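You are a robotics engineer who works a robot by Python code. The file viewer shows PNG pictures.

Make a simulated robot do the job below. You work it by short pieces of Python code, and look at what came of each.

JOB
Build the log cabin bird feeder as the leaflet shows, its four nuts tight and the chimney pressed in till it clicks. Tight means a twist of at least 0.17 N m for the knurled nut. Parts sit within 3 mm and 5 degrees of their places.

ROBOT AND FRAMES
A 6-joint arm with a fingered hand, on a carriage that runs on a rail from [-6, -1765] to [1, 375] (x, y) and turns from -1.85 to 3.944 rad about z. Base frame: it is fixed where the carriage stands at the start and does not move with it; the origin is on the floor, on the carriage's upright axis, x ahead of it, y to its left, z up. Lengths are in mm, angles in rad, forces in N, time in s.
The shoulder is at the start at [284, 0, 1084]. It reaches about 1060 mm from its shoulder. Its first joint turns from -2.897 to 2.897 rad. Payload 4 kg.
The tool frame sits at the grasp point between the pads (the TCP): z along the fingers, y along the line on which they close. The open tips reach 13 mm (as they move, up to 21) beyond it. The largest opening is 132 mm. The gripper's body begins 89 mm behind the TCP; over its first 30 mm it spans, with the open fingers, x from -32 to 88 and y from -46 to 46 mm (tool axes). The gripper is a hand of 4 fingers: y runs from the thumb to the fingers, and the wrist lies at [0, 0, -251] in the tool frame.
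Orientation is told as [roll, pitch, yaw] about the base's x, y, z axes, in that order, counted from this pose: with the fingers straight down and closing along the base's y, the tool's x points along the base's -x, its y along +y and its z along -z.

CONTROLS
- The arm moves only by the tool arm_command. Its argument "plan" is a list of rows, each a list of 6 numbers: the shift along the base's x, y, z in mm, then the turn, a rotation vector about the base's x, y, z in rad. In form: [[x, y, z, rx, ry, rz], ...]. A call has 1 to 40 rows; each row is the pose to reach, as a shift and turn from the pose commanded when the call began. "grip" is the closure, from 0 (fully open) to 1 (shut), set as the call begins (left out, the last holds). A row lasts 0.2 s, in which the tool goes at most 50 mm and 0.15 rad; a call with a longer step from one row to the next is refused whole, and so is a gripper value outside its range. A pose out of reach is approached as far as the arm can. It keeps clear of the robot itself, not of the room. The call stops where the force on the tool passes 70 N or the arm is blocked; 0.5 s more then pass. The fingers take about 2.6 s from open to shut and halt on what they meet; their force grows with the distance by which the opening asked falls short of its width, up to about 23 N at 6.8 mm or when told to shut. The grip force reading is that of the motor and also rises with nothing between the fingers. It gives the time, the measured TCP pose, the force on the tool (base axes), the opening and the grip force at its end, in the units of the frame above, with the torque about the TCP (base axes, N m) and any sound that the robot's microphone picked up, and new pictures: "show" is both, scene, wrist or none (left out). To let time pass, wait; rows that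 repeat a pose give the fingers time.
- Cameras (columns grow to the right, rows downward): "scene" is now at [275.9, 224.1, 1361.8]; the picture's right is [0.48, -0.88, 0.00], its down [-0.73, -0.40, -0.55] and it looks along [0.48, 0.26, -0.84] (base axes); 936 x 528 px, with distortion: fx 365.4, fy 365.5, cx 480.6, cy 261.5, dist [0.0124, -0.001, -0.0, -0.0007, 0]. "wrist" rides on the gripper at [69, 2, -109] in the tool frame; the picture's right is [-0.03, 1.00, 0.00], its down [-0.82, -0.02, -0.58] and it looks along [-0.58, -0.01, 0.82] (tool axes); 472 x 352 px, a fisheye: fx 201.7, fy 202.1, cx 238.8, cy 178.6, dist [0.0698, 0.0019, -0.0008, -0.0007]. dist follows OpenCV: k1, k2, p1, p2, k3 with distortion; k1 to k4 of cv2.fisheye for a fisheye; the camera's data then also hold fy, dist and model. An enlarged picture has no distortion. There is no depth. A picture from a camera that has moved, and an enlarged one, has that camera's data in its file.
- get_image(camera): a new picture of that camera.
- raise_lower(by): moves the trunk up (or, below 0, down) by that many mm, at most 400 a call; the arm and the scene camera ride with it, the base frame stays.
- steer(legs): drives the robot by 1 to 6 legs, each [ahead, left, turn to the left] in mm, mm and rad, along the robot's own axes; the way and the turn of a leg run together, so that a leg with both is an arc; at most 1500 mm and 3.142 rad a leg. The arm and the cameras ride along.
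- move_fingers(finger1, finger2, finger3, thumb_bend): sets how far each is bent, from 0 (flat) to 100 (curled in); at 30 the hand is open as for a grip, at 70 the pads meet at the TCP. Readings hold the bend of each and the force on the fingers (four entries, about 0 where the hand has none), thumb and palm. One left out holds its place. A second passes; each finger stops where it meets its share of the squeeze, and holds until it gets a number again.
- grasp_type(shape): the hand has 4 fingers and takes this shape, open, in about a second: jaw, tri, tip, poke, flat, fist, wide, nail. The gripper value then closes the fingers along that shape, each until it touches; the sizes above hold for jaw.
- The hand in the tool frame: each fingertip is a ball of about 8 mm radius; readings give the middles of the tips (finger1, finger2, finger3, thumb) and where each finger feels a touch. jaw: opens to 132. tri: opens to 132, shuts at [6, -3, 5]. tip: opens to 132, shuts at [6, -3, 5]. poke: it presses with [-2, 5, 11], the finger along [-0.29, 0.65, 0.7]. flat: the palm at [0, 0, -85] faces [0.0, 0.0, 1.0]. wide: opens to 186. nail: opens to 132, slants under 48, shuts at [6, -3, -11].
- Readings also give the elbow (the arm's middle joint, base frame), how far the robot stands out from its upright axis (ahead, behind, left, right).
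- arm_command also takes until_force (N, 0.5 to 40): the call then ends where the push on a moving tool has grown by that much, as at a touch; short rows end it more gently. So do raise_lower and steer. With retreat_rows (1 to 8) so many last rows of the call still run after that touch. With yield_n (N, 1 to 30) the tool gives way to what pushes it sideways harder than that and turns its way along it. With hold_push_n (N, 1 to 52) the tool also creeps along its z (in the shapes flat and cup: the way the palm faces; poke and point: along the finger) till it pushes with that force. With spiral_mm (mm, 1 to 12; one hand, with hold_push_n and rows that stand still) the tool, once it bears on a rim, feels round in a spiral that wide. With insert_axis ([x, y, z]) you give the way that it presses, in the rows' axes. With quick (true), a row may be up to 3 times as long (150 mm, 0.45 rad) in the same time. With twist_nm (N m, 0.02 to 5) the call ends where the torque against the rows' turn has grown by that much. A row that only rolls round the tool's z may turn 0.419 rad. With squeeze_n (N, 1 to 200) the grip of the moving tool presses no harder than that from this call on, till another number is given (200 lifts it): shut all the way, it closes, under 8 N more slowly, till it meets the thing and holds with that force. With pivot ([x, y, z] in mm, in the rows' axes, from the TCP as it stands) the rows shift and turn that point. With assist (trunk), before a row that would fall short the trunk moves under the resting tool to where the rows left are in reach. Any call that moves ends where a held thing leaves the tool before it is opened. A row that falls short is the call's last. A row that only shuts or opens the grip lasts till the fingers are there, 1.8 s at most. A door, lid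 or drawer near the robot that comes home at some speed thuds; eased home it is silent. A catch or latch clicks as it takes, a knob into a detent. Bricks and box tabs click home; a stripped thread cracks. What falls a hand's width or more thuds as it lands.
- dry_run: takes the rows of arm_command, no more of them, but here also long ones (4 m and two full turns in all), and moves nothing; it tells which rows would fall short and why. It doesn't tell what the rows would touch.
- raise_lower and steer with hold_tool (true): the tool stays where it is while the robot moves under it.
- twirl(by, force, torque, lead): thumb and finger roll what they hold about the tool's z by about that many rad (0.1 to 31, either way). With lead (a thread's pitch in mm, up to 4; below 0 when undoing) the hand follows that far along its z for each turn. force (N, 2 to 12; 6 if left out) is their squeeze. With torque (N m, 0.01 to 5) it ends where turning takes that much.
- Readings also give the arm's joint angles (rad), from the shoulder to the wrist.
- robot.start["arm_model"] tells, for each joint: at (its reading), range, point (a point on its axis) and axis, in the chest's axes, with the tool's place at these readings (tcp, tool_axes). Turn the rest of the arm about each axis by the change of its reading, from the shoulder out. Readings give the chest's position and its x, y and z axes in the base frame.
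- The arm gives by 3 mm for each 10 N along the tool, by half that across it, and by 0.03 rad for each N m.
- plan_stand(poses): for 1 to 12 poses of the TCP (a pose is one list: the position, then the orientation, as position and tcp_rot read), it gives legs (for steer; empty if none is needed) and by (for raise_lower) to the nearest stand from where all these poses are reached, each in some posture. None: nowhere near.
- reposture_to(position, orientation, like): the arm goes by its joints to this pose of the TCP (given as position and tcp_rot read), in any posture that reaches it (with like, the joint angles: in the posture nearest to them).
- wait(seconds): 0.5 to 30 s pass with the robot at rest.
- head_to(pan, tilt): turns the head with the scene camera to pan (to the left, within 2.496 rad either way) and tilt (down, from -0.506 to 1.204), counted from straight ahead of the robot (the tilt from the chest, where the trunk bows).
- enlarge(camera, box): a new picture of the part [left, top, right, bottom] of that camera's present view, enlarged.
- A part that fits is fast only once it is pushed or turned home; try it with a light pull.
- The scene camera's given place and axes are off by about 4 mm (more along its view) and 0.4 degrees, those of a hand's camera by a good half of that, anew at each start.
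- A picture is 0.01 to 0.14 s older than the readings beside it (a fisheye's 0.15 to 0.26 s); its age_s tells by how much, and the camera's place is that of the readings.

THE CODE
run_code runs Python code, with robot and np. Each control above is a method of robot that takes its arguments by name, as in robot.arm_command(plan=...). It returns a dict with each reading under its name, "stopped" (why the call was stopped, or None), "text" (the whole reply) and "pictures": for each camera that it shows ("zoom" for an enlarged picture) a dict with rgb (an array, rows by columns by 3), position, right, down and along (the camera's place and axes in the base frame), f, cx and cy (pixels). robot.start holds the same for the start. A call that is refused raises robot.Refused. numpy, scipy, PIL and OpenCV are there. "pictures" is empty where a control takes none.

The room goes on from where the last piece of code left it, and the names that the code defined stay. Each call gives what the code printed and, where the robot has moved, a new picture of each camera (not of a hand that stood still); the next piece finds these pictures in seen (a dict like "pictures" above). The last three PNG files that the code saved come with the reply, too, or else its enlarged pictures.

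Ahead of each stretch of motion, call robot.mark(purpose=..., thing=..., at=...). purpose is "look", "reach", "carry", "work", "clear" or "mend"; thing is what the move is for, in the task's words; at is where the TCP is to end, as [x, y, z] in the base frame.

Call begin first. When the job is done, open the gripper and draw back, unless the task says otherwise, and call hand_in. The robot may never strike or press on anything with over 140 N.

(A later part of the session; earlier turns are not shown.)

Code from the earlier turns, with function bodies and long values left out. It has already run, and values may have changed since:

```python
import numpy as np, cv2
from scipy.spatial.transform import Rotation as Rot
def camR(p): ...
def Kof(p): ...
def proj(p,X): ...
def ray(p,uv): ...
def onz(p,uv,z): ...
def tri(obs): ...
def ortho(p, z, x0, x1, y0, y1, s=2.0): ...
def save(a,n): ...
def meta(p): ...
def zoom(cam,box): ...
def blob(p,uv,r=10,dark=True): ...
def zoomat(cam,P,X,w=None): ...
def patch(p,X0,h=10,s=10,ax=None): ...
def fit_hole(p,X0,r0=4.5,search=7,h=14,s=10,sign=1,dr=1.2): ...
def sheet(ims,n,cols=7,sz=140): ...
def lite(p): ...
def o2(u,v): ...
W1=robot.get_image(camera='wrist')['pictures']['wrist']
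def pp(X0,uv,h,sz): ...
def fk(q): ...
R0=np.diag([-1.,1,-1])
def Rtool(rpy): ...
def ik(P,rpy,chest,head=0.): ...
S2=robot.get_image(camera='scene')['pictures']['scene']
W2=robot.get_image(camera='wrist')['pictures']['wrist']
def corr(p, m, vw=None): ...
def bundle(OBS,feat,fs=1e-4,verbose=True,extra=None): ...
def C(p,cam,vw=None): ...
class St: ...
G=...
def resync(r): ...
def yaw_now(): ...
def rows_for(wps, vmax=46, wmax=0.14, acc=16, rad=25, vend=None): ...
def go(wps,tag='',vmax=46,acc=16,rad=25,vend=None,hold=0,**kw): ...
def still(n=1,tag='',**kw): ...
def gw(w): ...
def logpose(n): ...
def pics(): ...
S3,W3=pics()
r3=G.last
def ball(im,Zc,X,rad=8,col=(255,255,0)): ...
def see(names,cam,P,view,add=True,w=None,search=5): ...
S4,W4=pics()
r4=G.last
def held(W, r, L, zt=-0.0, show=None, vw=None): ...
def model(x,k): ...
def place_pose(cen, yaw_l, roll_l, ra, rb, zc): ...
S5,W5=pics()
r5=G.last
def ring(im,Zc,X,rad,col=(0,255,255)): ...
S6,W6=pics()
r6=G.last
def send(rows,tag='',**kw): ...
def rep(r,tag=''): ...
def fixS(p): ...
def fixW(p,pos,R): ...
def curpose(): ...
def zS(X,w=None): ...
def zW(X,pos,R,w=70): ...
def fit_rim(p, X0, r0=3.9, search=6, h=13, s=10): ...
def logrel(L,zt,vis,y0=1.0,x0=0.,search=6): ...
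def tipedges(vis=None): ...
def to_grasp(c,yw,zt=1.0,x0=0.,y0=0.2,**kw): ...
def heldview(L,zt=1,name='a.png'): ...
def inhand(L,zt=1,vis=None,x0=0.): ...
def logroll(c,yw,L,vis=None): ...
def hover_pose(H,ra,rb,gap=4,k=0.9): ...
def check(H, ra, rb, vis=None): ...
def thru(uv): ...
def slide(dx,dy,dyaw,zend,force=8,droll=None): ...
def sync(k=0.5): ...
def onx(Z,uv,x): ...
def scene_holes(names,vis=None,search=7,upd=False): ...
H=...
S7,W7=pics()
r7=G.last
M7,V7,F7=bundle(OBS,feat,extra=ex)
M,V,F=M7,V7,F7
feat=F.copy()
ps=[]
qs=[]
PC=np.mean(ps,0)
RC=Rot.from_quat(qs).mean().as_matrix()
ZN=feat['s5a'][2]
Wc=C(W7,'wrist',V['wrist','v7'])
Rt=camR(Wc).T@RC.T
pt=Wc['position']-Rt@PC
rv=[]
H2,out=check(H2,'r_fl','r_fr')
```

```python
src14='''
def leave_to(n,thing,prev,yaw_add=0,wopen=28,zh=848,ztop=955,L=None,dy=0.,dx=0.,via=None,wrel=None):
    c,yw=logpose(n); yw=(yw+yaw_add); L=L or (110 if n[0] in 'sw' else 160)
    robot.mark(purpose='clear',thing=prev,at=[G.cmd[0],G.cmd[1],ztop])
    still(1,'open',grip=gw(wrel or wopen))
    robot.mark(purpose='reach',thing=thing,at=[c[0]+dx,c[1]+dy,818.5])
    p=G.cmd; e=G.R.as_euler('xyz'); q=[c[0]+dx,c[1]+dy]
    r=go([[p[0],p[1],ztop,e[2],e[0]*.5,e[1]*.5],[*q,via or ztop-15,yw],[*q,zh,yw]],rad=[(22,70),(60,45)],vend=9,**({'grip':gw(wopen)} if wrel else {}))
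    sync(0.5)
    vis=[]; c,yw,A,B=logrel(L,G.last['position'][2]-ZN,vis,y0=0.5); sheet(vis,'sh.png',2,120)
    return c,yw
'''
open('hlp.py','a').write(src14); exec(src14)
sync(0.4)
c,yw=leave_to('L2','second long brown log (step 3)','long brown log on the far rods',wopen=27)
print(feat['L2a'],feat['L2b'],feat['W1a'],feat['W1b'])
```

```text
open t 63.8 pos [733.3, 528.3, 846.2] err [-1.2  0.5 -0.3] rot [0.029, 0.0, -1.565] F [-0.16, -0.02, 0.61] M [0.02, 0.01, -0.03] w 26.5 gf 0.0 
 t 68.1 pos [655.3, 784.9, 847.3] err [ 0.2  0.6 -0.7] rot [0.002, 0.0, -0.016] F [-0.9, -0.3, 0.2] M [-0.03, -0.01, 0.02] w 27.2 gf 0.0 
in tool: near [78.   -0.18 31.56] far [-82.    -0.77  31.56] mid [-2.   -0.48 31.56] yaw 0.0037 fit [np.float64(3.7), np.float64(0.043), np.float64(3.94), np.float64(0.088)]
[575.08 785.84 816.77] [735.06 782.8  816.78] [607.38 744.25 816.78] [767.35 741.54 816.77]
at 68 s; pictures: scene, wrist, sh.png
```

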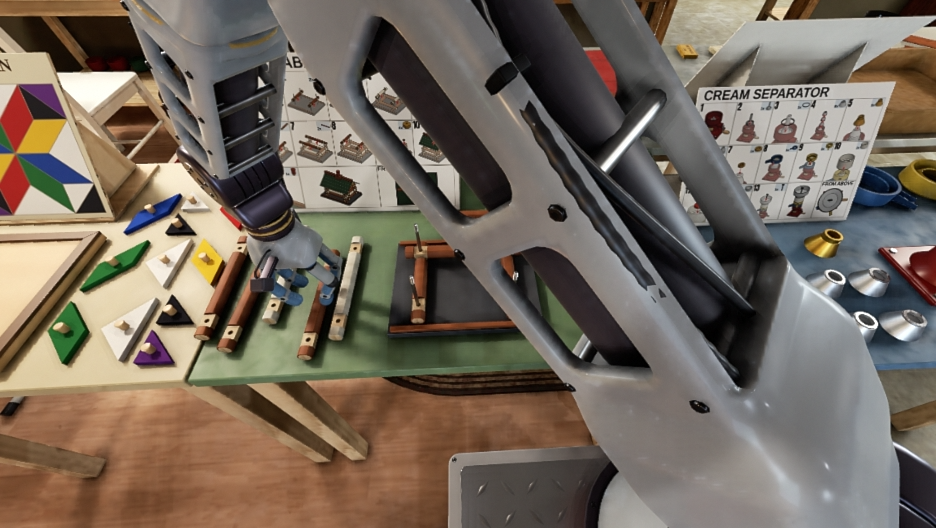

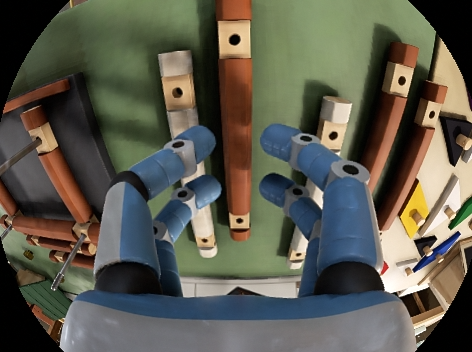

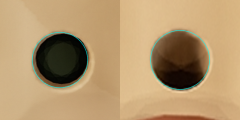

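```python
src15='''
def drag_grasp(c,yw,L,dist,y0=0.0,ztv=6.6):
    r=to_grasp(c,yw,zt=ztv,y0=y0,until_force=3)
    vis=[]; c,yw,A,B=logrel(L,ztv,vis,y0=0.5)
    if r['stopped'] or abs(c[1]-.5)>1.6 or abs(c[2]-ztv)>1.5: sheet(vis,'sh.png',5,160); return None
    r=still(1,'close',grip=1.0,squeeze_n=4); print(r['finger forces'],r.get('touch'))
    pos,R=curpose(); d=R@[0,dist,0]; d[2]=0; n=max(3,int(abs(dist)/3)+1)
    r=send([[*(d*t),0,0,0] for t in (1-np.cos(np.pi*np.arange(1,n+1)/n))/2],'drag')
    H=inhand(L,ztv,vis); sheet(vis,'sh.png',5,160); return H
def regrip(H,zt=1.8,w=26):
    yw=H['yw']; dz=-(H['c'][2]-zt)+0.3; pos,R=curpose(); d=R@[0,(H['c'][1]-.6),0]*0.7
    r=send([[0,0,0,0,0,0],[0,0,0,0,0,-yw*.5]]+[[d[0],d[1],dz*t,0,0,-yw*.9] for t in (.4,.8,1)],'down',grip=gw(w),until_force=4)
    return close_log(H['L'])
def close_log(L,sq=6,tol=1.0):
    vis=[]; c,yw,A,B=logrel(L,1.8,vis,y0=0.5); H=None
    if 0<c[2]<3.1 and abs(c[1]-.5)<tol:
        r=still(1,'close',grip=1.0,squeeze_n=sq); print(r['finger forces'],r.get('touch'))
        H=inhand(L,1.5,vis,x0=c[0])
    else: G.c=(c,yw); print('NOT CLOSED')
    sheet(vis,'sh.png',5,160); return H
'''
open('hlp.py','a').write(src15); exec(src15)
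H=drag_grasp(c,yw,160,5.5,y0=-0.3)
if H is not None and abs(H['roll'])<0.06: H=regrip(H)
```

```text
t 69.6 pos [655.8, 784.3, 823.3] err [-1.4 -0.1  0.6] rot [0.002, -0.002, -0.016] F [0.3, 0.3, 0.1] M [-0.02, -0.03, -0.02] w 27.2 gf 0.1 
in tool: near [80.18  0.04  6.6 ] far [-79.82  -0.52   6.6 ] mid [ 0.18 -0.24  6.6 ] yaw 0.0035 fit [np.float64(3.71), np.float64(0.089), np.float64(3.99), np.float64(0.078)]
close t 70.8 pos [655.7, 784.2, 823.7] err [-1.5 -0.2  1. ] rot [0.002, -0.002, -0.016] F [0.13, 0.08, 0.42] M [-0.01, 0.01, -0.01] w 16.5 gf 4.5 
[2.8, 3.3, 2.8, 0.1, 3.3, 0.1] [[18.8, 11.1, 7.3], [-17.4, 11.3, 6.8], [-18.6, -9.5, 7.5], [17.9, -9.6, 8.0]]
drag t 71.7 pos [655.5, 792.0, 822.0] err [-1.8  2.1 -0.7] rot [0.002, -0.002, -0.016] F [0.2, -0.6, -0.1] M [-0.03, 0.0, -0.01] w 16.5 gf 4.4 
in tool: near [79.32  1.59  5.89] far [-80.68   0.85   5.89] mid [-0.68  1.22  5.89] yaw 0.0046 fit [np.float64(3.78), np.float64(0.07), np.float64(4.02), np.float64(0.058)]
roll deg 0.6 edge z -0.15
down t 74.0 pos [657.4, 790.6, 817.8] err [ 0.1  0.3 -1.1] rot [0.001, -0.001, -0.025] F [-0.4, -0.1, 0.8] M [0.0, 0.02, -0.02] w 25.9 gf 0.0 
in tool: near [80.55  2.09  1.88] far [-79.45   2.7    1.88] mid [0.55 2.39 1.88] yaw -0.0038 fit [np.float64(3.75), np.float64(0.071), np.float64(4.01), np.float64(0.062)]
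NOT CLOSED
at 74 s; pictures: scene, wrist, sh.png
```

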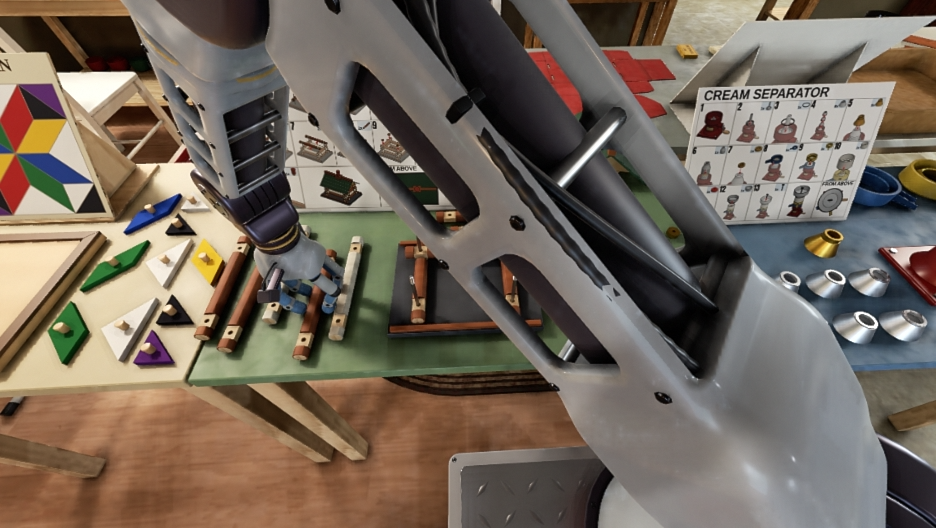

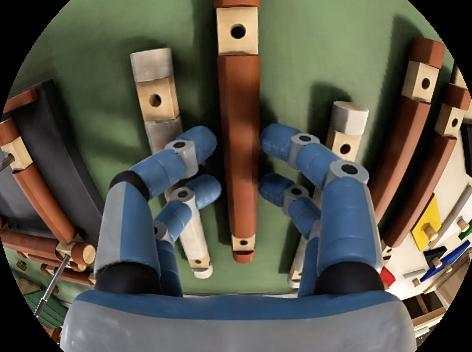

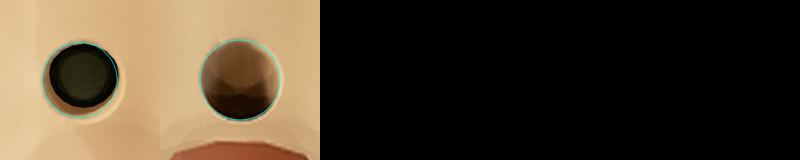

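```python
r=send([[0,1.6,0,0,0,0.002],[0,1.6,0,0,0,0.002]],'centre')
H=close_log(160,tol=1.4)
if H is not None:
    T=hover_pose(H,'r_nl','r_nr',gap=3); print(T)
```

```text
centre t 74.7 pos [658.2, 790.6, 818.0] err [ 0.9 -1.3 -0.9] rot [0.001, 0.001, -0.025] F [-1.0, -0.7, -0.5] M [0.01, 0.01, 0.04] w 25.9 gf 0.1 
in tool: near [80.43  0.38  2.15] far [-79.57   0.97   2.15] mid [0.43 0.67 2.15] yaw -0.0037 fit [np.float64(3.72), np.float64(0.09), np.float64(3.97), np.float64(0.076)]
close t 75.6 pos [658.3, 790.6, 818.0] err [ 1.  -1.3 -0.9] rot [0.001, 0.001, -0.025] F [-0.05, 0.05, 0.18] M [-0.01, 0.02, 0.02] w 19.0 gf 5.8 
[4.8, 4.7, 4.6, 0.0, 5.1, 0.1] [[17.1, 10.9, 6.2], [-18.4, 11.1, 6.2], [-18.0, -11.9, 5.0], [18.0, -10.7, 4.6]]
in tool: near [80.5   1.12  1.83] far [-79.5    0.81   1.83] mid [0.5  0.97 1.83] yaw 0.0019 fit [np.float64(3.77), np.float64(0.054), np.float64(3.93), np.float64(0.037)]
roll deg 2.0 edge z -0.15
[621.94 529.33 928.64  -1.57   0.03  -0.  ]
at 76 s; pictures: scene, wrist, sh.png
```

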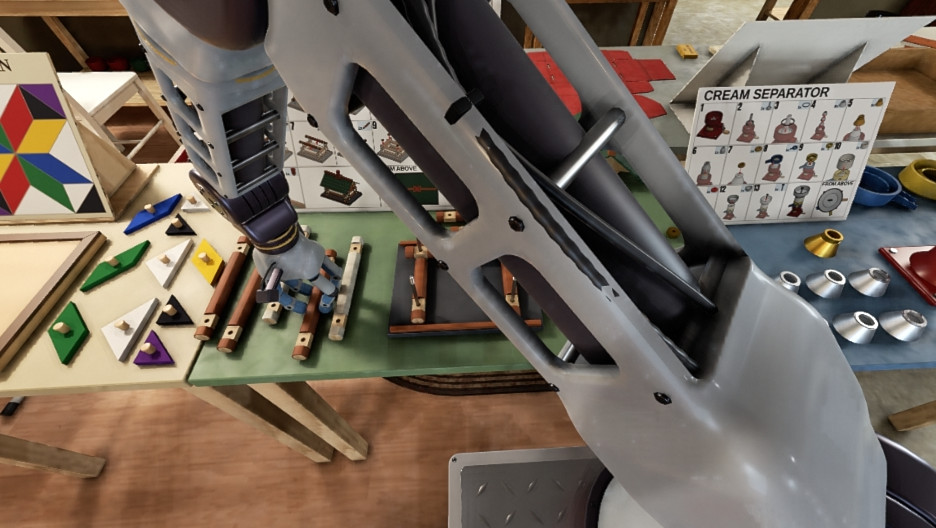

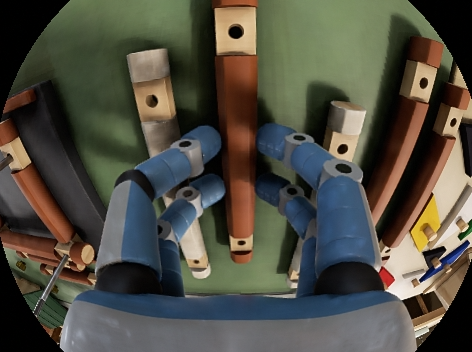

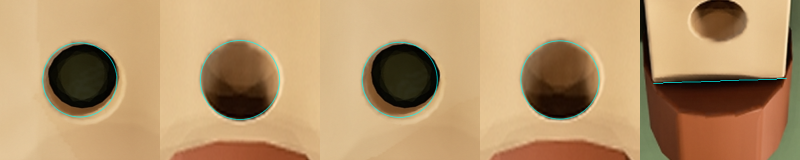

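```python
src16='''
def carry(H,ra,rb,thing,zseat,off=(0,0),ztop=960,k=1.2):
    T=hover_pose(H,ra,rb,gap=3.5,k=k); T[:2]+=off
    robot.mark(purpose='carry',thing=thing,at=[T[0],T[1],zseat])
    p=G.cmd
    r=go([[p[0],p[1],ztop,yaw_now()],[T[0],T[1],955,*T[3:]],T],rad=[(35,90),(50,10)],vend=7)
    return check(H,ra,rb)
'''
open('hlp.py','a').write(src16); exec(src16)
H2,out=carry(H,'r_nl','r_nr','second long brown log onto the near rods (step 3)',846)
```

```text
t 79.8 pos [621.6, 528.2, 929.0] err [-0.3 -1.1 -0.1] rot [0.043, -0.001, -1.566] F [-0.1, 0.3, -0.4] M [-0.01, -0.01, -0.01] w 18.9 gf 5.8 
in tool: near [80.8   0.97  1.03] far [-79.2    0.35   1.03] mid [0.8  0.66 1.03] yaw 0.0038 fit [np.float64(3.94), np.float64(0.067), np.float64(3.73), np.float64(0.102)]
roll deg 3.1 edge z -0.35
A by reading: need [0.99 0.83]  by scene: need [2.56 0.08] r 3.91 e 0.045 True
B by reading: need [0.5  0.84]  by scene: need [ 2.44 -0.01] r 3.73 e 0.044 True
at 80 s; pictures: scene, wrist, chk.png
```

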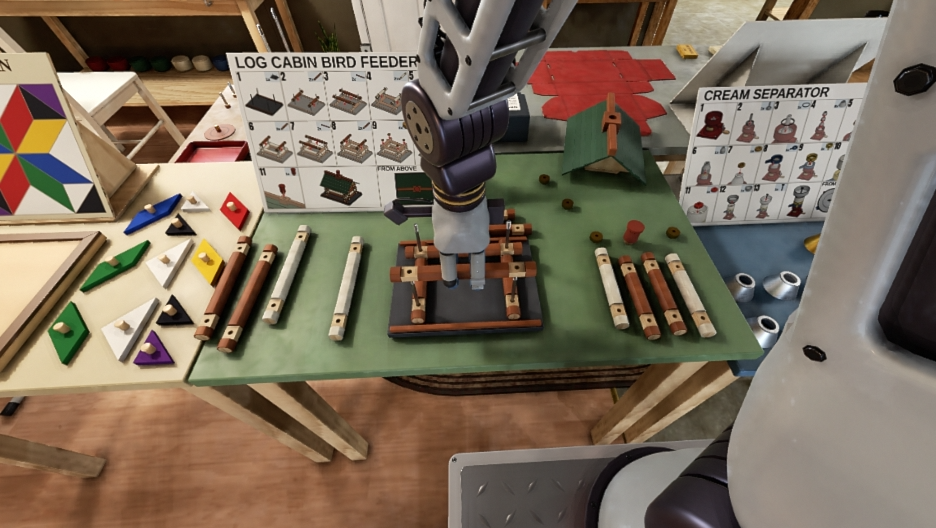

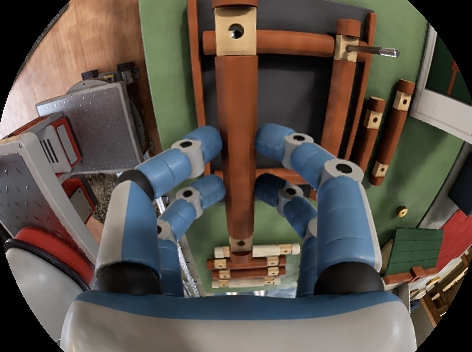

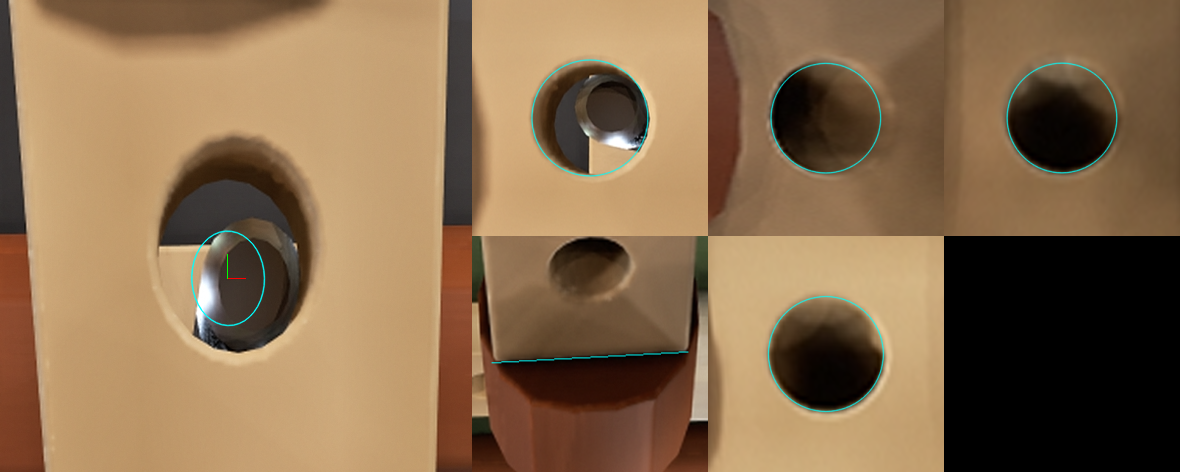

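```python
r=slide(2.2,-0.2,0,841,force=6)
Z=zoom('scene',[380,215,550,330])
```

```text
slide t 82.0 pos [624.1, 529.9, 907.4] err [0.  0.8 0. ] rot [0.043, -0.001, -1.566] F [-0.6, -1.0, -1.1] M [0.0, 0.04, -0.01] w 19.2 gf 5.7 STOP: stopped in row 8: the force on the tool changed by as much as was asked; the commanded pose now lies on the ro
at 82 s; pictures: scene, wrist, 451_zoom.png
```

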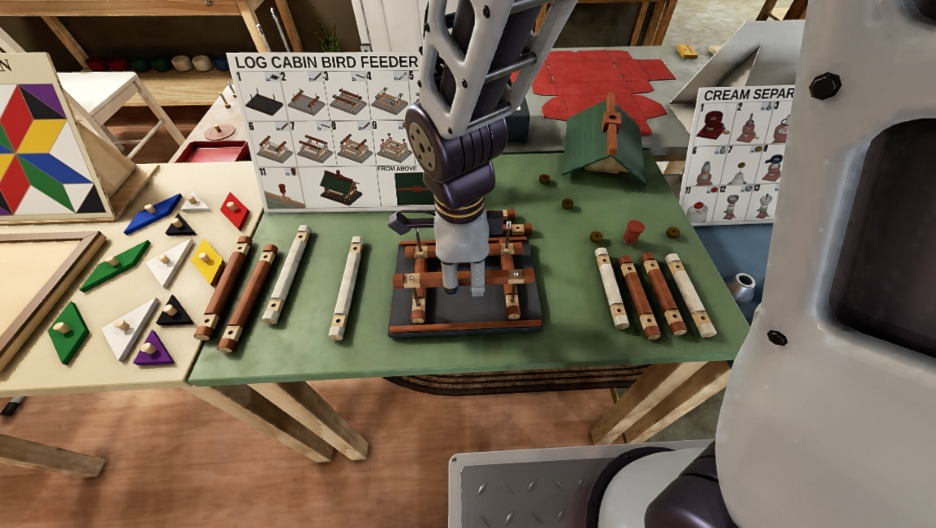

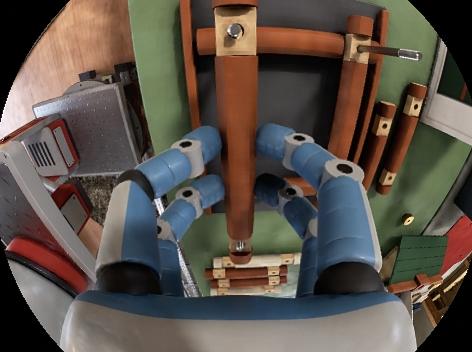

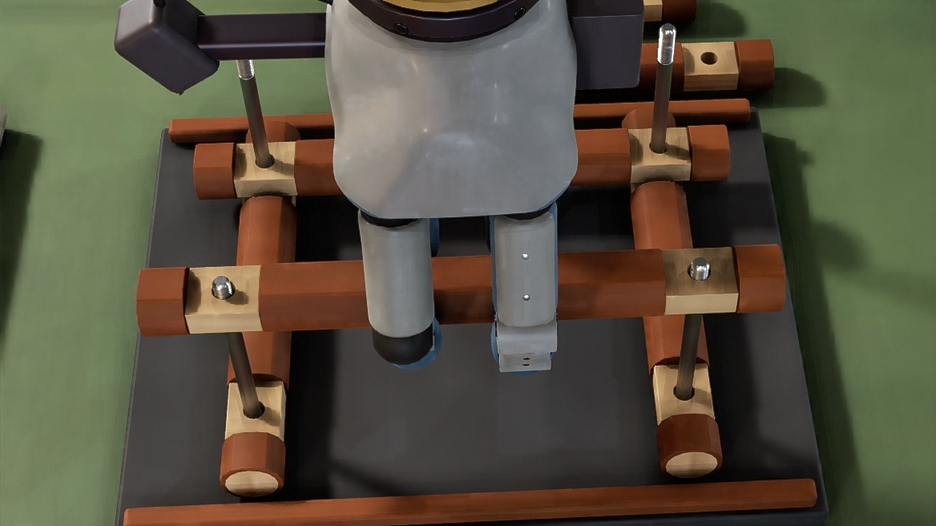

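```python
src17='''
def rodsin(H):
    pos,R=curpose(); a=zW(pos+R@H['A'],pos,R,26); b=zW(pos+R@H['B'],pos,R,22)
    save(np.hstack([cv2.resize(a['rgb'],(354,354)),cv2.resize(b['rgb'],(354,354))]),'a.png')
def onward(dx,dy,dyaw,zend,force=6):
    dz=zend-G.cmd[2]; n=max(2,int(abs(dz)/4.9))
    return send([[dx,dy,0.3,0,0,dyaw],[dx,dy,-1.5,0,0,dyaw]]+[[dx,dy,z,0,0,dyaw] for z in np.linspace(-5,dz,n)],'on',until_force=force)
'''
open('hlp.py','a').write(src17); exec(src17)
rodsin(H2)
```

```text
at 82 s; pictures: a.png
```

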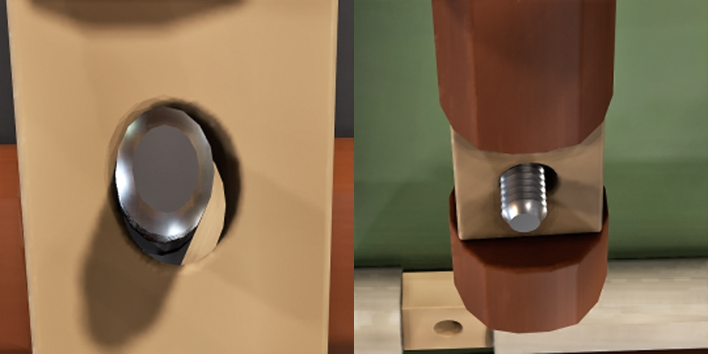

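```python
r=onward(-1.0,0,0,841)
```

```text
on t 85.8 pos [622.9, 529.0, 844.1] err [-0.2 -0.1  0. ] rot [0.043, -0.001, -1.566] F [-0.1, -0.5, 2.2] M [-0.03, -0.01, 0.0] w 19.2 gf 5.9 STOP: stopped in row 15: the force on the tool changed by as much as was asked; the commanded pose now lies on the r
at 86 s; pictures: scene, wrist
```

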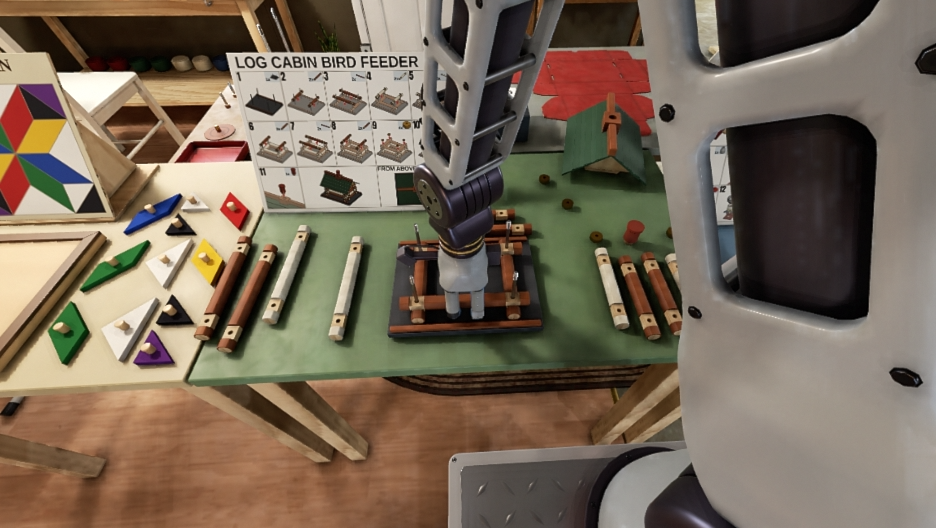

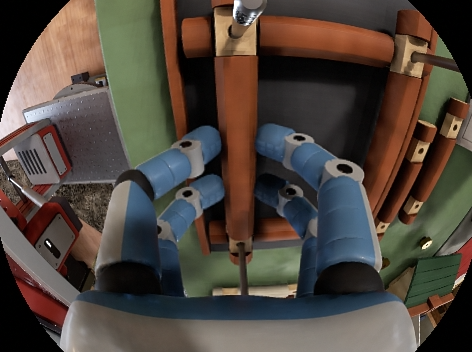

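```python
src18='''
def leave_to(n,thing,prev,yaw_add=0,wopen=28,zh=846,ztop=955,L=None,dy=0.,dx=0.,via=None,wrel=None):
    c0,yw=logpose(n); yw=(yw+yaw_add); L=L or (110 if n[0] in 'sw' else 160)
    robot.mark(purpose='clear',thing=prev,at=[G.cmd[0],G.cmd[1],ztop])
    still(1,'open',grip=gw(wrel or wopen))
    robot.mark(purpose='reach',thing=thing,at=[c0[0]+dx,c0[1]+dy,818.5])
    p=G.cmd; e=G.R.as_euler('xyz'); q=[c0[0]+dx,c0[1]+dy]
    r=go([[p[0],p[1],ztop,e[2],e[0]*.5,e[1]*.5],[*q,via or ztop-15,yw],[*q,zh,yw]],rad=[(22,70),(60,45)],vend=9,**({'grip':gw(wopen)} if wrel else {}))
    pos,R=curpose(); cp=R.T@(c0-G.cmd)
    vis=[]; c,yw,A,B=logrel(L,cp[2],vis,y0=cp[1],x0=cp[0]); sheet(vis,'sh.png',2,100)
    true=c0-R@c; print('true-cmd',true-G.cmd)
    if np.abs(true-G.cmd).max()<4: G.cmd=G.cmd+0.6*(true-G.cmd)
    return c,yw
'''
open('hlp.py','a').write(src18); exec(src18)
c,yw=leave_to('w2','short white log (step 4)','long brown log on the near rods',wopen=25.5,dy=1.2)
r=to_grasp(c,yw,zt=2.0,y0=-0.6,until_force=3)
vis=[]; c,yw,A,B=logrel(110,1.8,vis,y0=0); sheet(vis,'sh.png',2,100); o=scene_holes(['s3a'])
```

```text
open t 87.0 pos [622.8, 529.0, 843.6] err [-0.3 -0.1 -0.5] rot [0.043, -0.001, -1.566] F [0.01, -0.2, 0.91] M [0.0, 0.02, 0.0] w 24.2 gf 0.1 
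 t 91.1 pos [659.3, 265.7, 847.4] err [0.9 0.4 1.4] rot [-0.003, 0.002, -0.039] F [-0.7, -0.1, -0.2] M [0.01, 0.02, -0.02] w 24.9 gf 0.1 
in tool: near [54.83 -0.33 32.31] far [-55.17  -0.04  32.31] mid [-0.17 -0.18 32.31] yaw -0.0026 fit [np.float64(3.76), np.float64(0.093), np.float64(3.92), np.float64(0.1)]
true-cmd [-0.1  -0.92  3.06]
 t 93.3 pos [658.8, 264.8, 817.5] err [ 0.2 -0.4  0. ] rot [-0.006, 0.0, -0.029] F [-1.1, -0.7, 0.9] M [-0.02, -0.02, 0.01] w 25.0 gf 0.0 STOP: stopped in row 5: the force on the tool changed by as much as was asked; the commanded pose now lies on the ro
in tool: near [55.3  -0.57  0.53] far [-54.7   -0.99   0.53] mid [ 0.3  -0.78  0.53] yaw 0.0038 fit [np.float64(3.78), np.float64(0.07), np.float64(4.0), np.float64(0.047)]
s3a moved [0.1  0.18] 3.87 0.028 True
at 93 s; pictures: scene, wrist, sh.png
```

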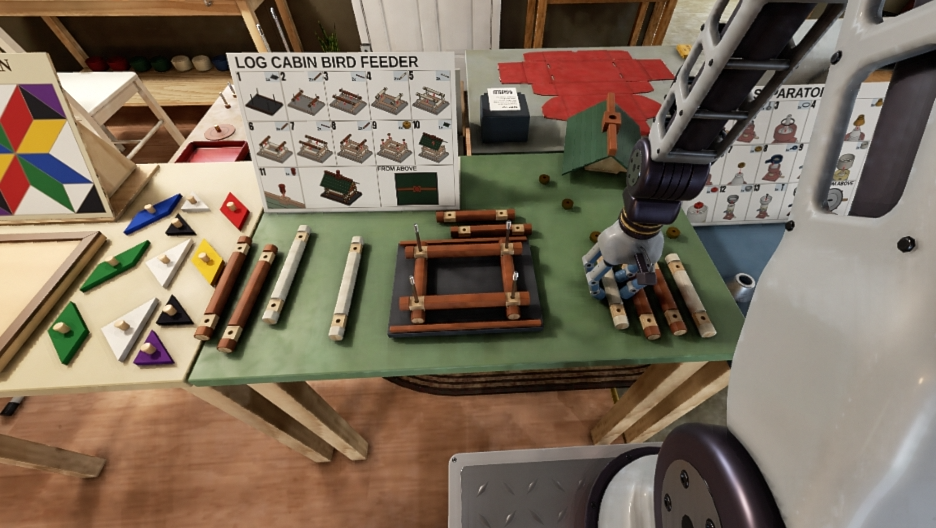

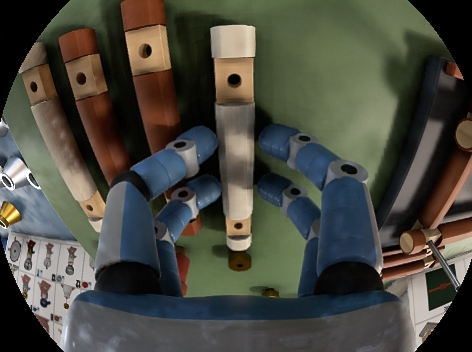

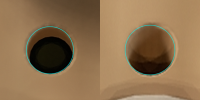

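```python
H=close_log(110,tol=1.6)
if H is not None and abs(H['roll'])<0.16:
    H2,out=carry(H,'r_nl','r_fl','short white log onto the left rods (step 4)',856)
```

```text
in tool: near [55.34 -0.61  0.47] far [-54.65  -0.97   0.47] mid [ 0.34 -0.79  0.47] yaw 0.0033 fit [np.float64(3.76), np.float64(0.042), np.float64(4.02), np.float64(0.07)]
close t 94.3 pos [658.8, 264.9, 817.2] err [ 0.2 -0.3 -0.3] rot [-0.004, 0.0, -0.029] F [0.08, -0.01, 0.77] M [0.01, 0.03, -0.02] w 18.6 gf 6.0 
[4.6, 4.9, 4.6, 0.0, 5.0, 0.0] [[18.1, 11.1, 5.9], [-18.2, 10.6, 4.9], [-18.1, -11.8, 6.4], [18.6, -10.6, 5.8]]
in tool: near [55.15  1.99  0.25] far [-54.85   0.92   0.25] mid [0.15 1.45 0.25] yaw 0.0097 fit [np.float64(3.92), np.float64(0.036), np.float64(3.98), np.float64(0.191)]
roll deg 11.3 edge z -0.0
at 94 s; pictures: scene, wrist, sh.png
```

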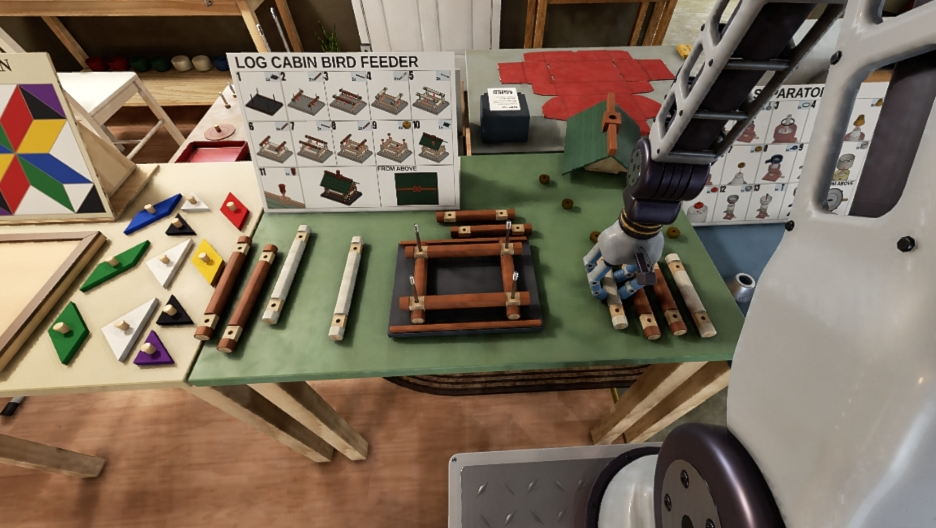

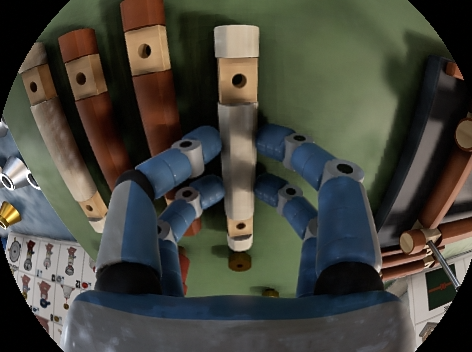

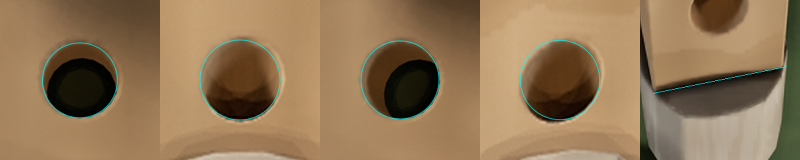

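```python
H2,out=carry(H,'r_nl','r_fl','short white log onto the left rods (step 4)',856,k=1.0)
```

```text
t 97.9 pos [679.1, 609.2, 926.7] err [ 0.8  1.  -0.6] rot [0.195, -0.002, 0.009] F [-1.1, 0.2, 0.5] M [-0.01, -0.02, 0.01] w 18.6 gf 5.9 
in tool: near [54.91  2.05  0.44] far [-55.08   0.74   0.44] mid [-0.08  1.4   0.44] yaw 0.0119 fit [np.float64(3.95), np.float64(0.056), np.float64(4.0), np.float64(0.1)]
roll deg 11.3 edge z -0.05
A by reading: need [-1.07 -0.96]  by scene: need [ 1.57 -0.69] r 3.93 e 0.049 True
B by reading: need [-1.06 -0.92]  by scene: need [-4.71  2.53] r 4.57 e 0.18 False
at 98 s; pictures: scene, wrist, chk.png
```

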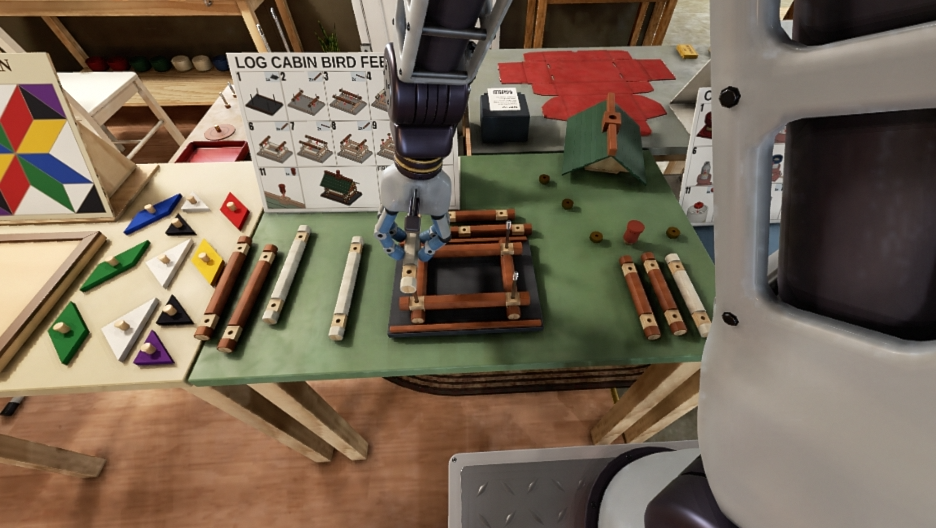

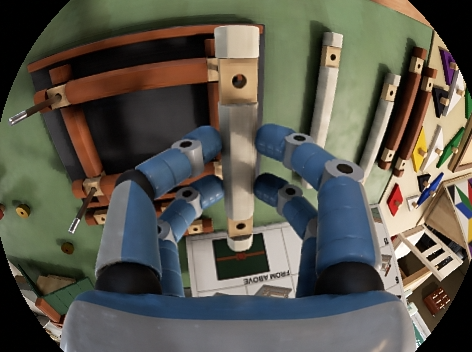

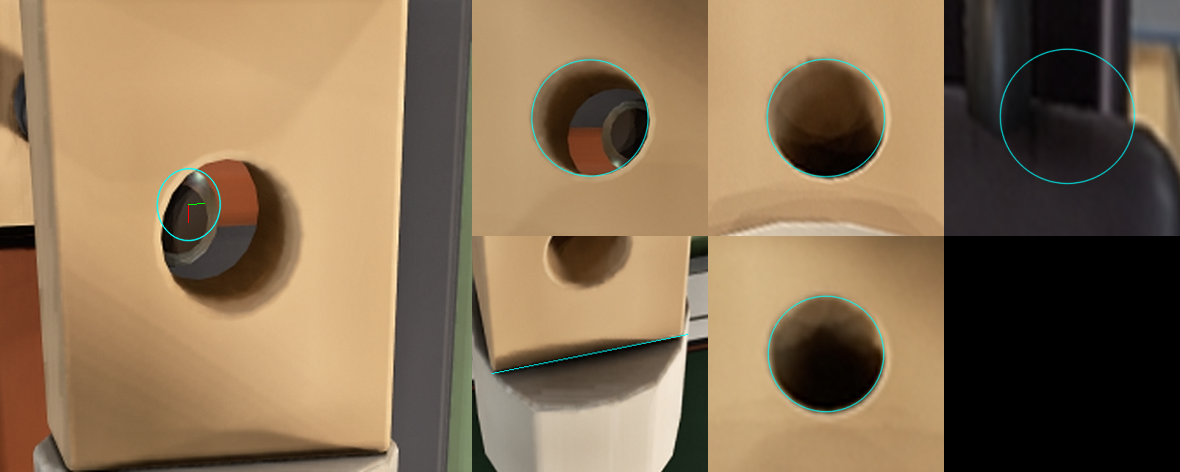

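```python
d=thru((177,219)); print(d)
r=slide(d[0],d[1]*1.15,0,851,force=6); rodsin(H2)
```

```text
[ 0.78 -0.75]
slide t 102.1 pos [680.6, 607.1, 855.4] err [ 1.6 -0.3  0. ] rot [0.195, -0.002, 0.009] F [0.3, -0.5, 2.5] M [0.0, 0.03, -0.01] w 19.0 gf 5.9 STOP: stopped in row 17: the force on the tool changed by as much as was asked; the commanded pose now lies on the r
at 102 s; pictures: scene, wrist, a.png
```

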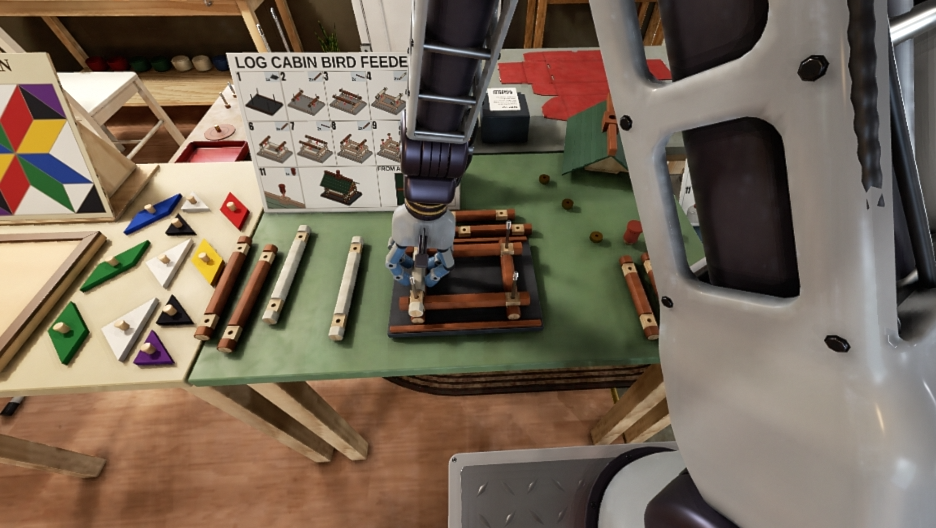

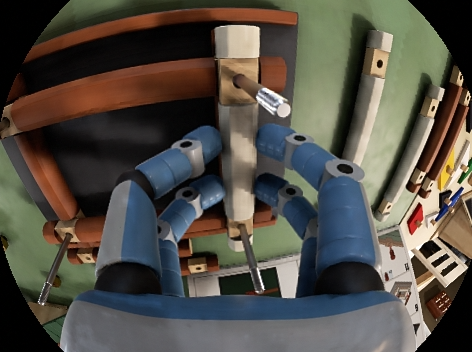

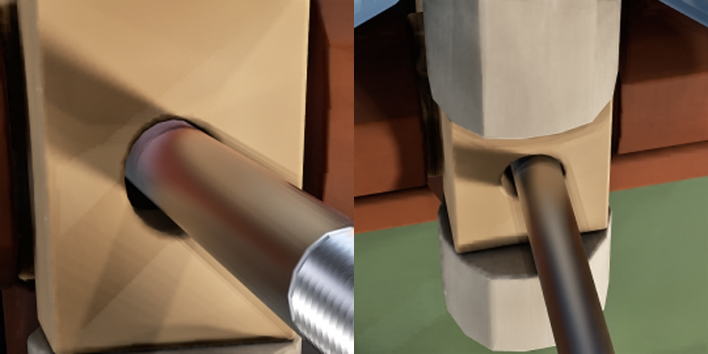

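```python
src19='''
def pick(c,yw,L,y0=1.0,zt=1.8,x0=0.):
    r=to_grasp(c,yw,zt=zt,y0=y0,x0=x0,until_force=3)
    vis=[]; c,yw,A,B=logrel(L,zt,vis,y0=1,x0=x0)
    if abs(c[1]-1.0)>0.8 and abs(c[1]-1.0)<2.5 and c[2]<3.5:
        pos,R=curpose(); d=R@[0,c[1]-1.0,0]; d[2]=0
        send([[*d,0,0,-yw*.7]]*2,'centre'); c,yw,A,B=logrel(L,zt,vis,y0=1,x0=x0); vis=vis[2:]
    H=None
    if -0.5<c[2]<3.4 and abs(c[1]-1.0)<1.2:
        r=still(1,'close',grip=1.0,squeeze_n=6); print(r['finger forces'],r.get('touch'))
        H=inhand(L,1.5,vis,x0=c[0])
    else: G.c=(c,yw); print('NOT CLOSED')
    sheet(vis,'sh.png',5,120); return H
'''
open('hlp.py','a').write(src19); exec(src19)
c,yw=leave_to('w1','second short white log (step 4)','short white log on the left rods',wopen=26,wrel=31,dy=-1.0)
H=pick(c,yw,110)
if H is not None and abs(H['roll'])<0.21:
    H2,out=carry(H,'r_nr','r_fr','second short white log onto the right rods (step 4)',856,k=1.1)
```

```text
open t 103.3 pos [680.4, 607.1, 854.9] err [ 1.4 -0.3 -0.5] rot [0.195, -0.002, 0.009] F [0.53, -0.16, 0.88] M [0.0, 0.0, 0.01] w 30.1 gf 0.1 
 t 107.2 pos [636.0, 126.2, 845.2] err [-0.6 -1.4 -0.8] rot [0.002, 0.003, 0.004] F [0.0, -0.2, -0.6] M [-0.02, 0.01, 0.0] w 25.4 gf 0.1 
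in tool: near [54.6   1.39 31.91] far [-55.39   0.96  31.91] mid [-0.4   1.17 31.91] yaw 0.0039 fit [np.float64(3.65), np.float64(0.027), np.float64(3.73), np.float64(0.045)]
true-cmd [-0.29 -0.24  2.67]
 t 109.3 pos [636.9, 128.2, 817.3] err [0.1 0.6 0. ] rot [0.001, 0.001, -0.005] F [0.5, -1.0, 2.1] M [0.02, 0.0, -0.02] w 25.2 gf 0.1 STOP: stopped in row 5: the force on the tool changed by as much as was asked; the commanded pose now lies on the ro
in tool: near [56.26 -0.01  0.46] far [-53.73   0.71   0.46] mid [1.27 0.35 0.46] yaw -0.0065 fit [np.float64(3.77), np.float64(0.08), np.float64(4.11), np.float64(0.088)]
close t 110.2 pos [636.7, 128.3, 817.0] err [-0.1  0.7 -0.3] rot [0.001, 0.003, -0.005] F [0.09, -0.36, 0.92] M [0.01, -0.05, -0.01] w 19.3 gf 6.1 
[5.5, 4.6, 4.5, 0.0, 5.5, 0.1] [[18.4, 12.1, 4.9], [-18.0, 11.0, 5.6], [-17.6, -11.1, 4.7], [17.9, -10.1, 5.3]]
in tool: near [56.21  0.65  0.66] far [-53.78   2.08   0.66] mid [1.22 1.37 0.66] yaw -0.0131 fit [np.float64(3.72), np.float64(0.042), np.float64(4.06), np.float64(0.071)]
roll deg 1.4 edge z -0.15
 t 113.6 pos [679.6, 448.6, 928.6] err [0.6 0.3 0.6] rot [0.024, 0.001, -0.016] F [0.0, -0.3, -1.1] M [0.02, 0.05, 0.01] w 18.5 gf 6.0 
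in tool: near [56.08  0.95 -0.35] far [-53.92   1.    -0.35] mid [ 1.08  0.98 -0.35] yaw -0.0005 fit [np.float64(3.84), np.float64(0.083), np.float64(4.07), np.float64(0.107)]
roll deg 2.0 edge z -0.1
A by reading: need [-0.76 -0.51]  by scene: need [ 0.44 -0.84] r 3.81 e 0.038 True
B by reading: need [-0.74  0.93]  by scene: need [-0.31  0.65] r 3.94 e 0.078 True
at 114 s; pictures: scene, wrist, sh.png, chk.png
```

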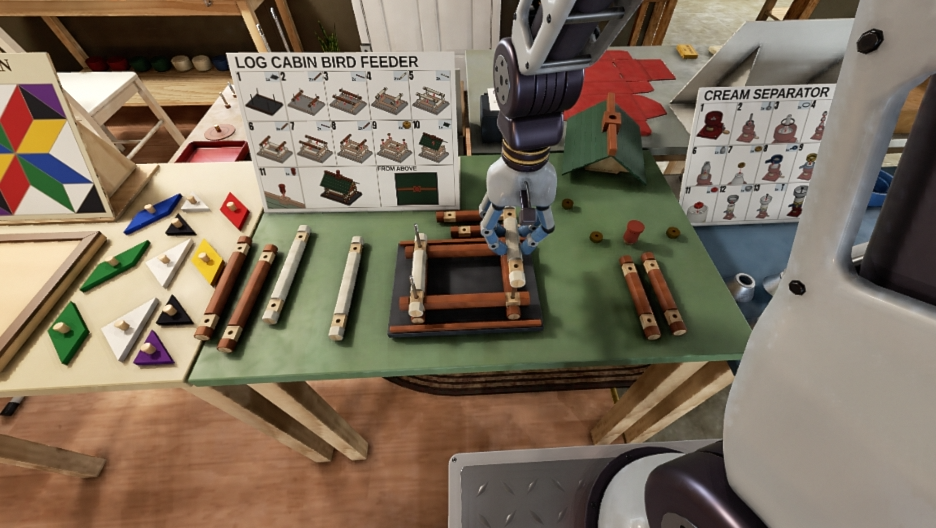

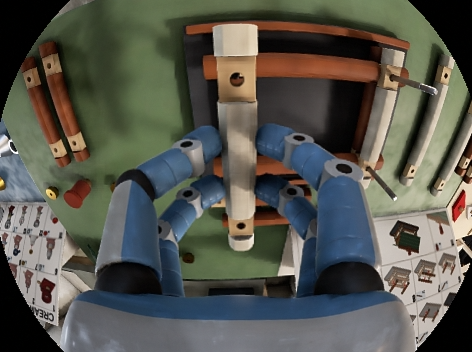

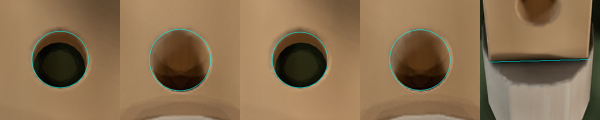

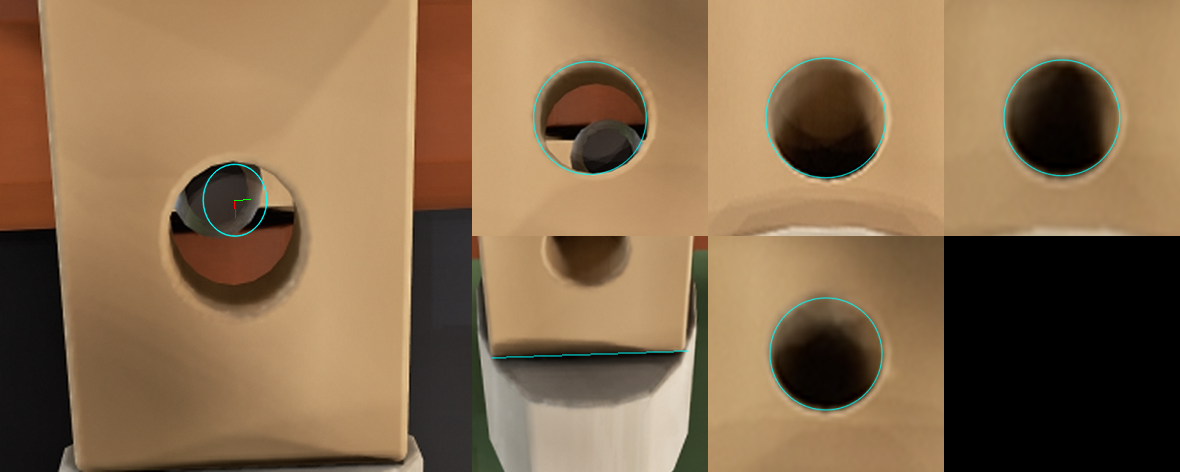

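```python
d=thru((217,190)); print(d)
r=slide(d[0],-0.4,0.0135,851,force=6); rodsin(H2)
```

```text
[-0.61 -1.07]
slide t 115.8 pos [678.8, 448.6, 906.2] err [0.4 0.7 0. ] rot [0.025, -0.001, -0.003] F [-0.7, 0.8, 0.7] M [-0.02, -0.01, -0.01] w 18.5 gf 5.7 STOP: stopped in row 8: the force on the tool changed by as much as was asked; the commanded pose now lies on the ro
at 116 s; pictures: scene, wrist, a.png
```

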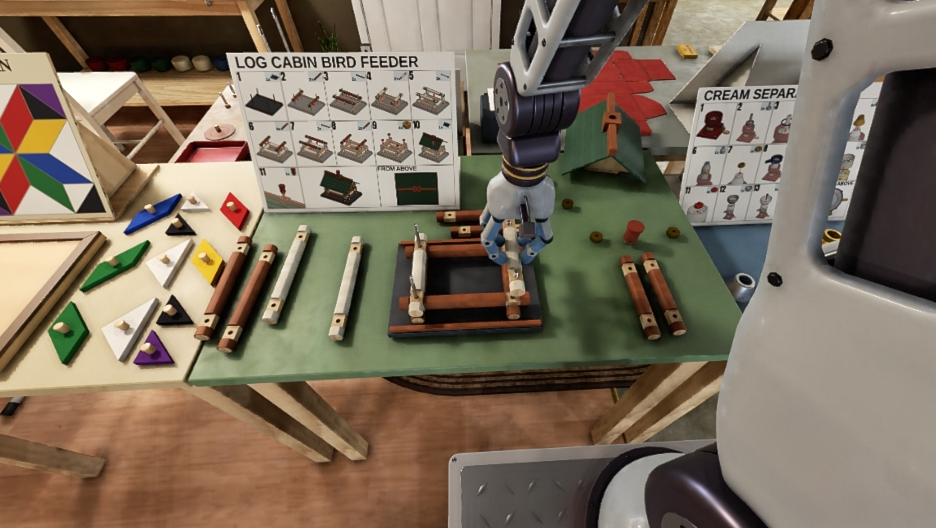

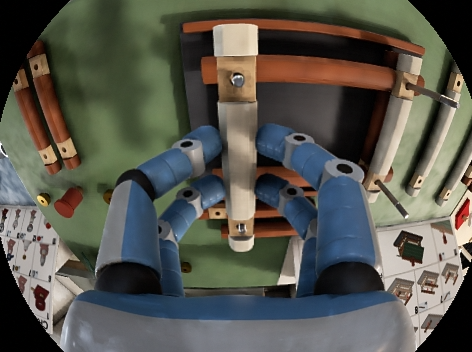

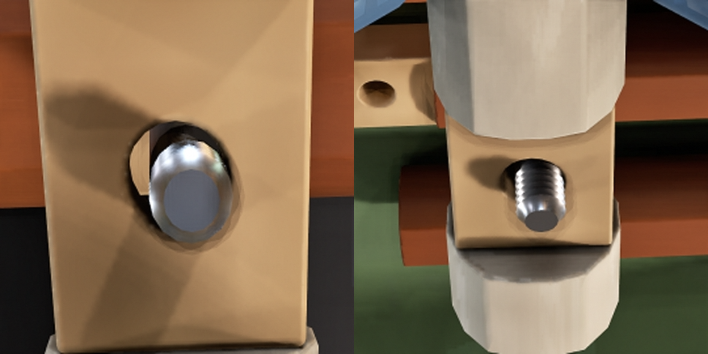

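```python
r=onward(0,0.7,-0.002,851); rodsin(H2)
```

```text
on t 119.2 pos [678.5, 449.5, 854.5] err [0.1 0.9 0. ] rot [0.025, -0.001, -0.003] F [0.5, 0.2, 0.3] M [-0.02, 0.01, -0.04] w 18.6 gf 5.7 STOP: stopped in row 13: the force on the tool changed by as much as was asked; the commanded pose now lies on the r
at 119 s; pictures: scene, wrist, a.png
```

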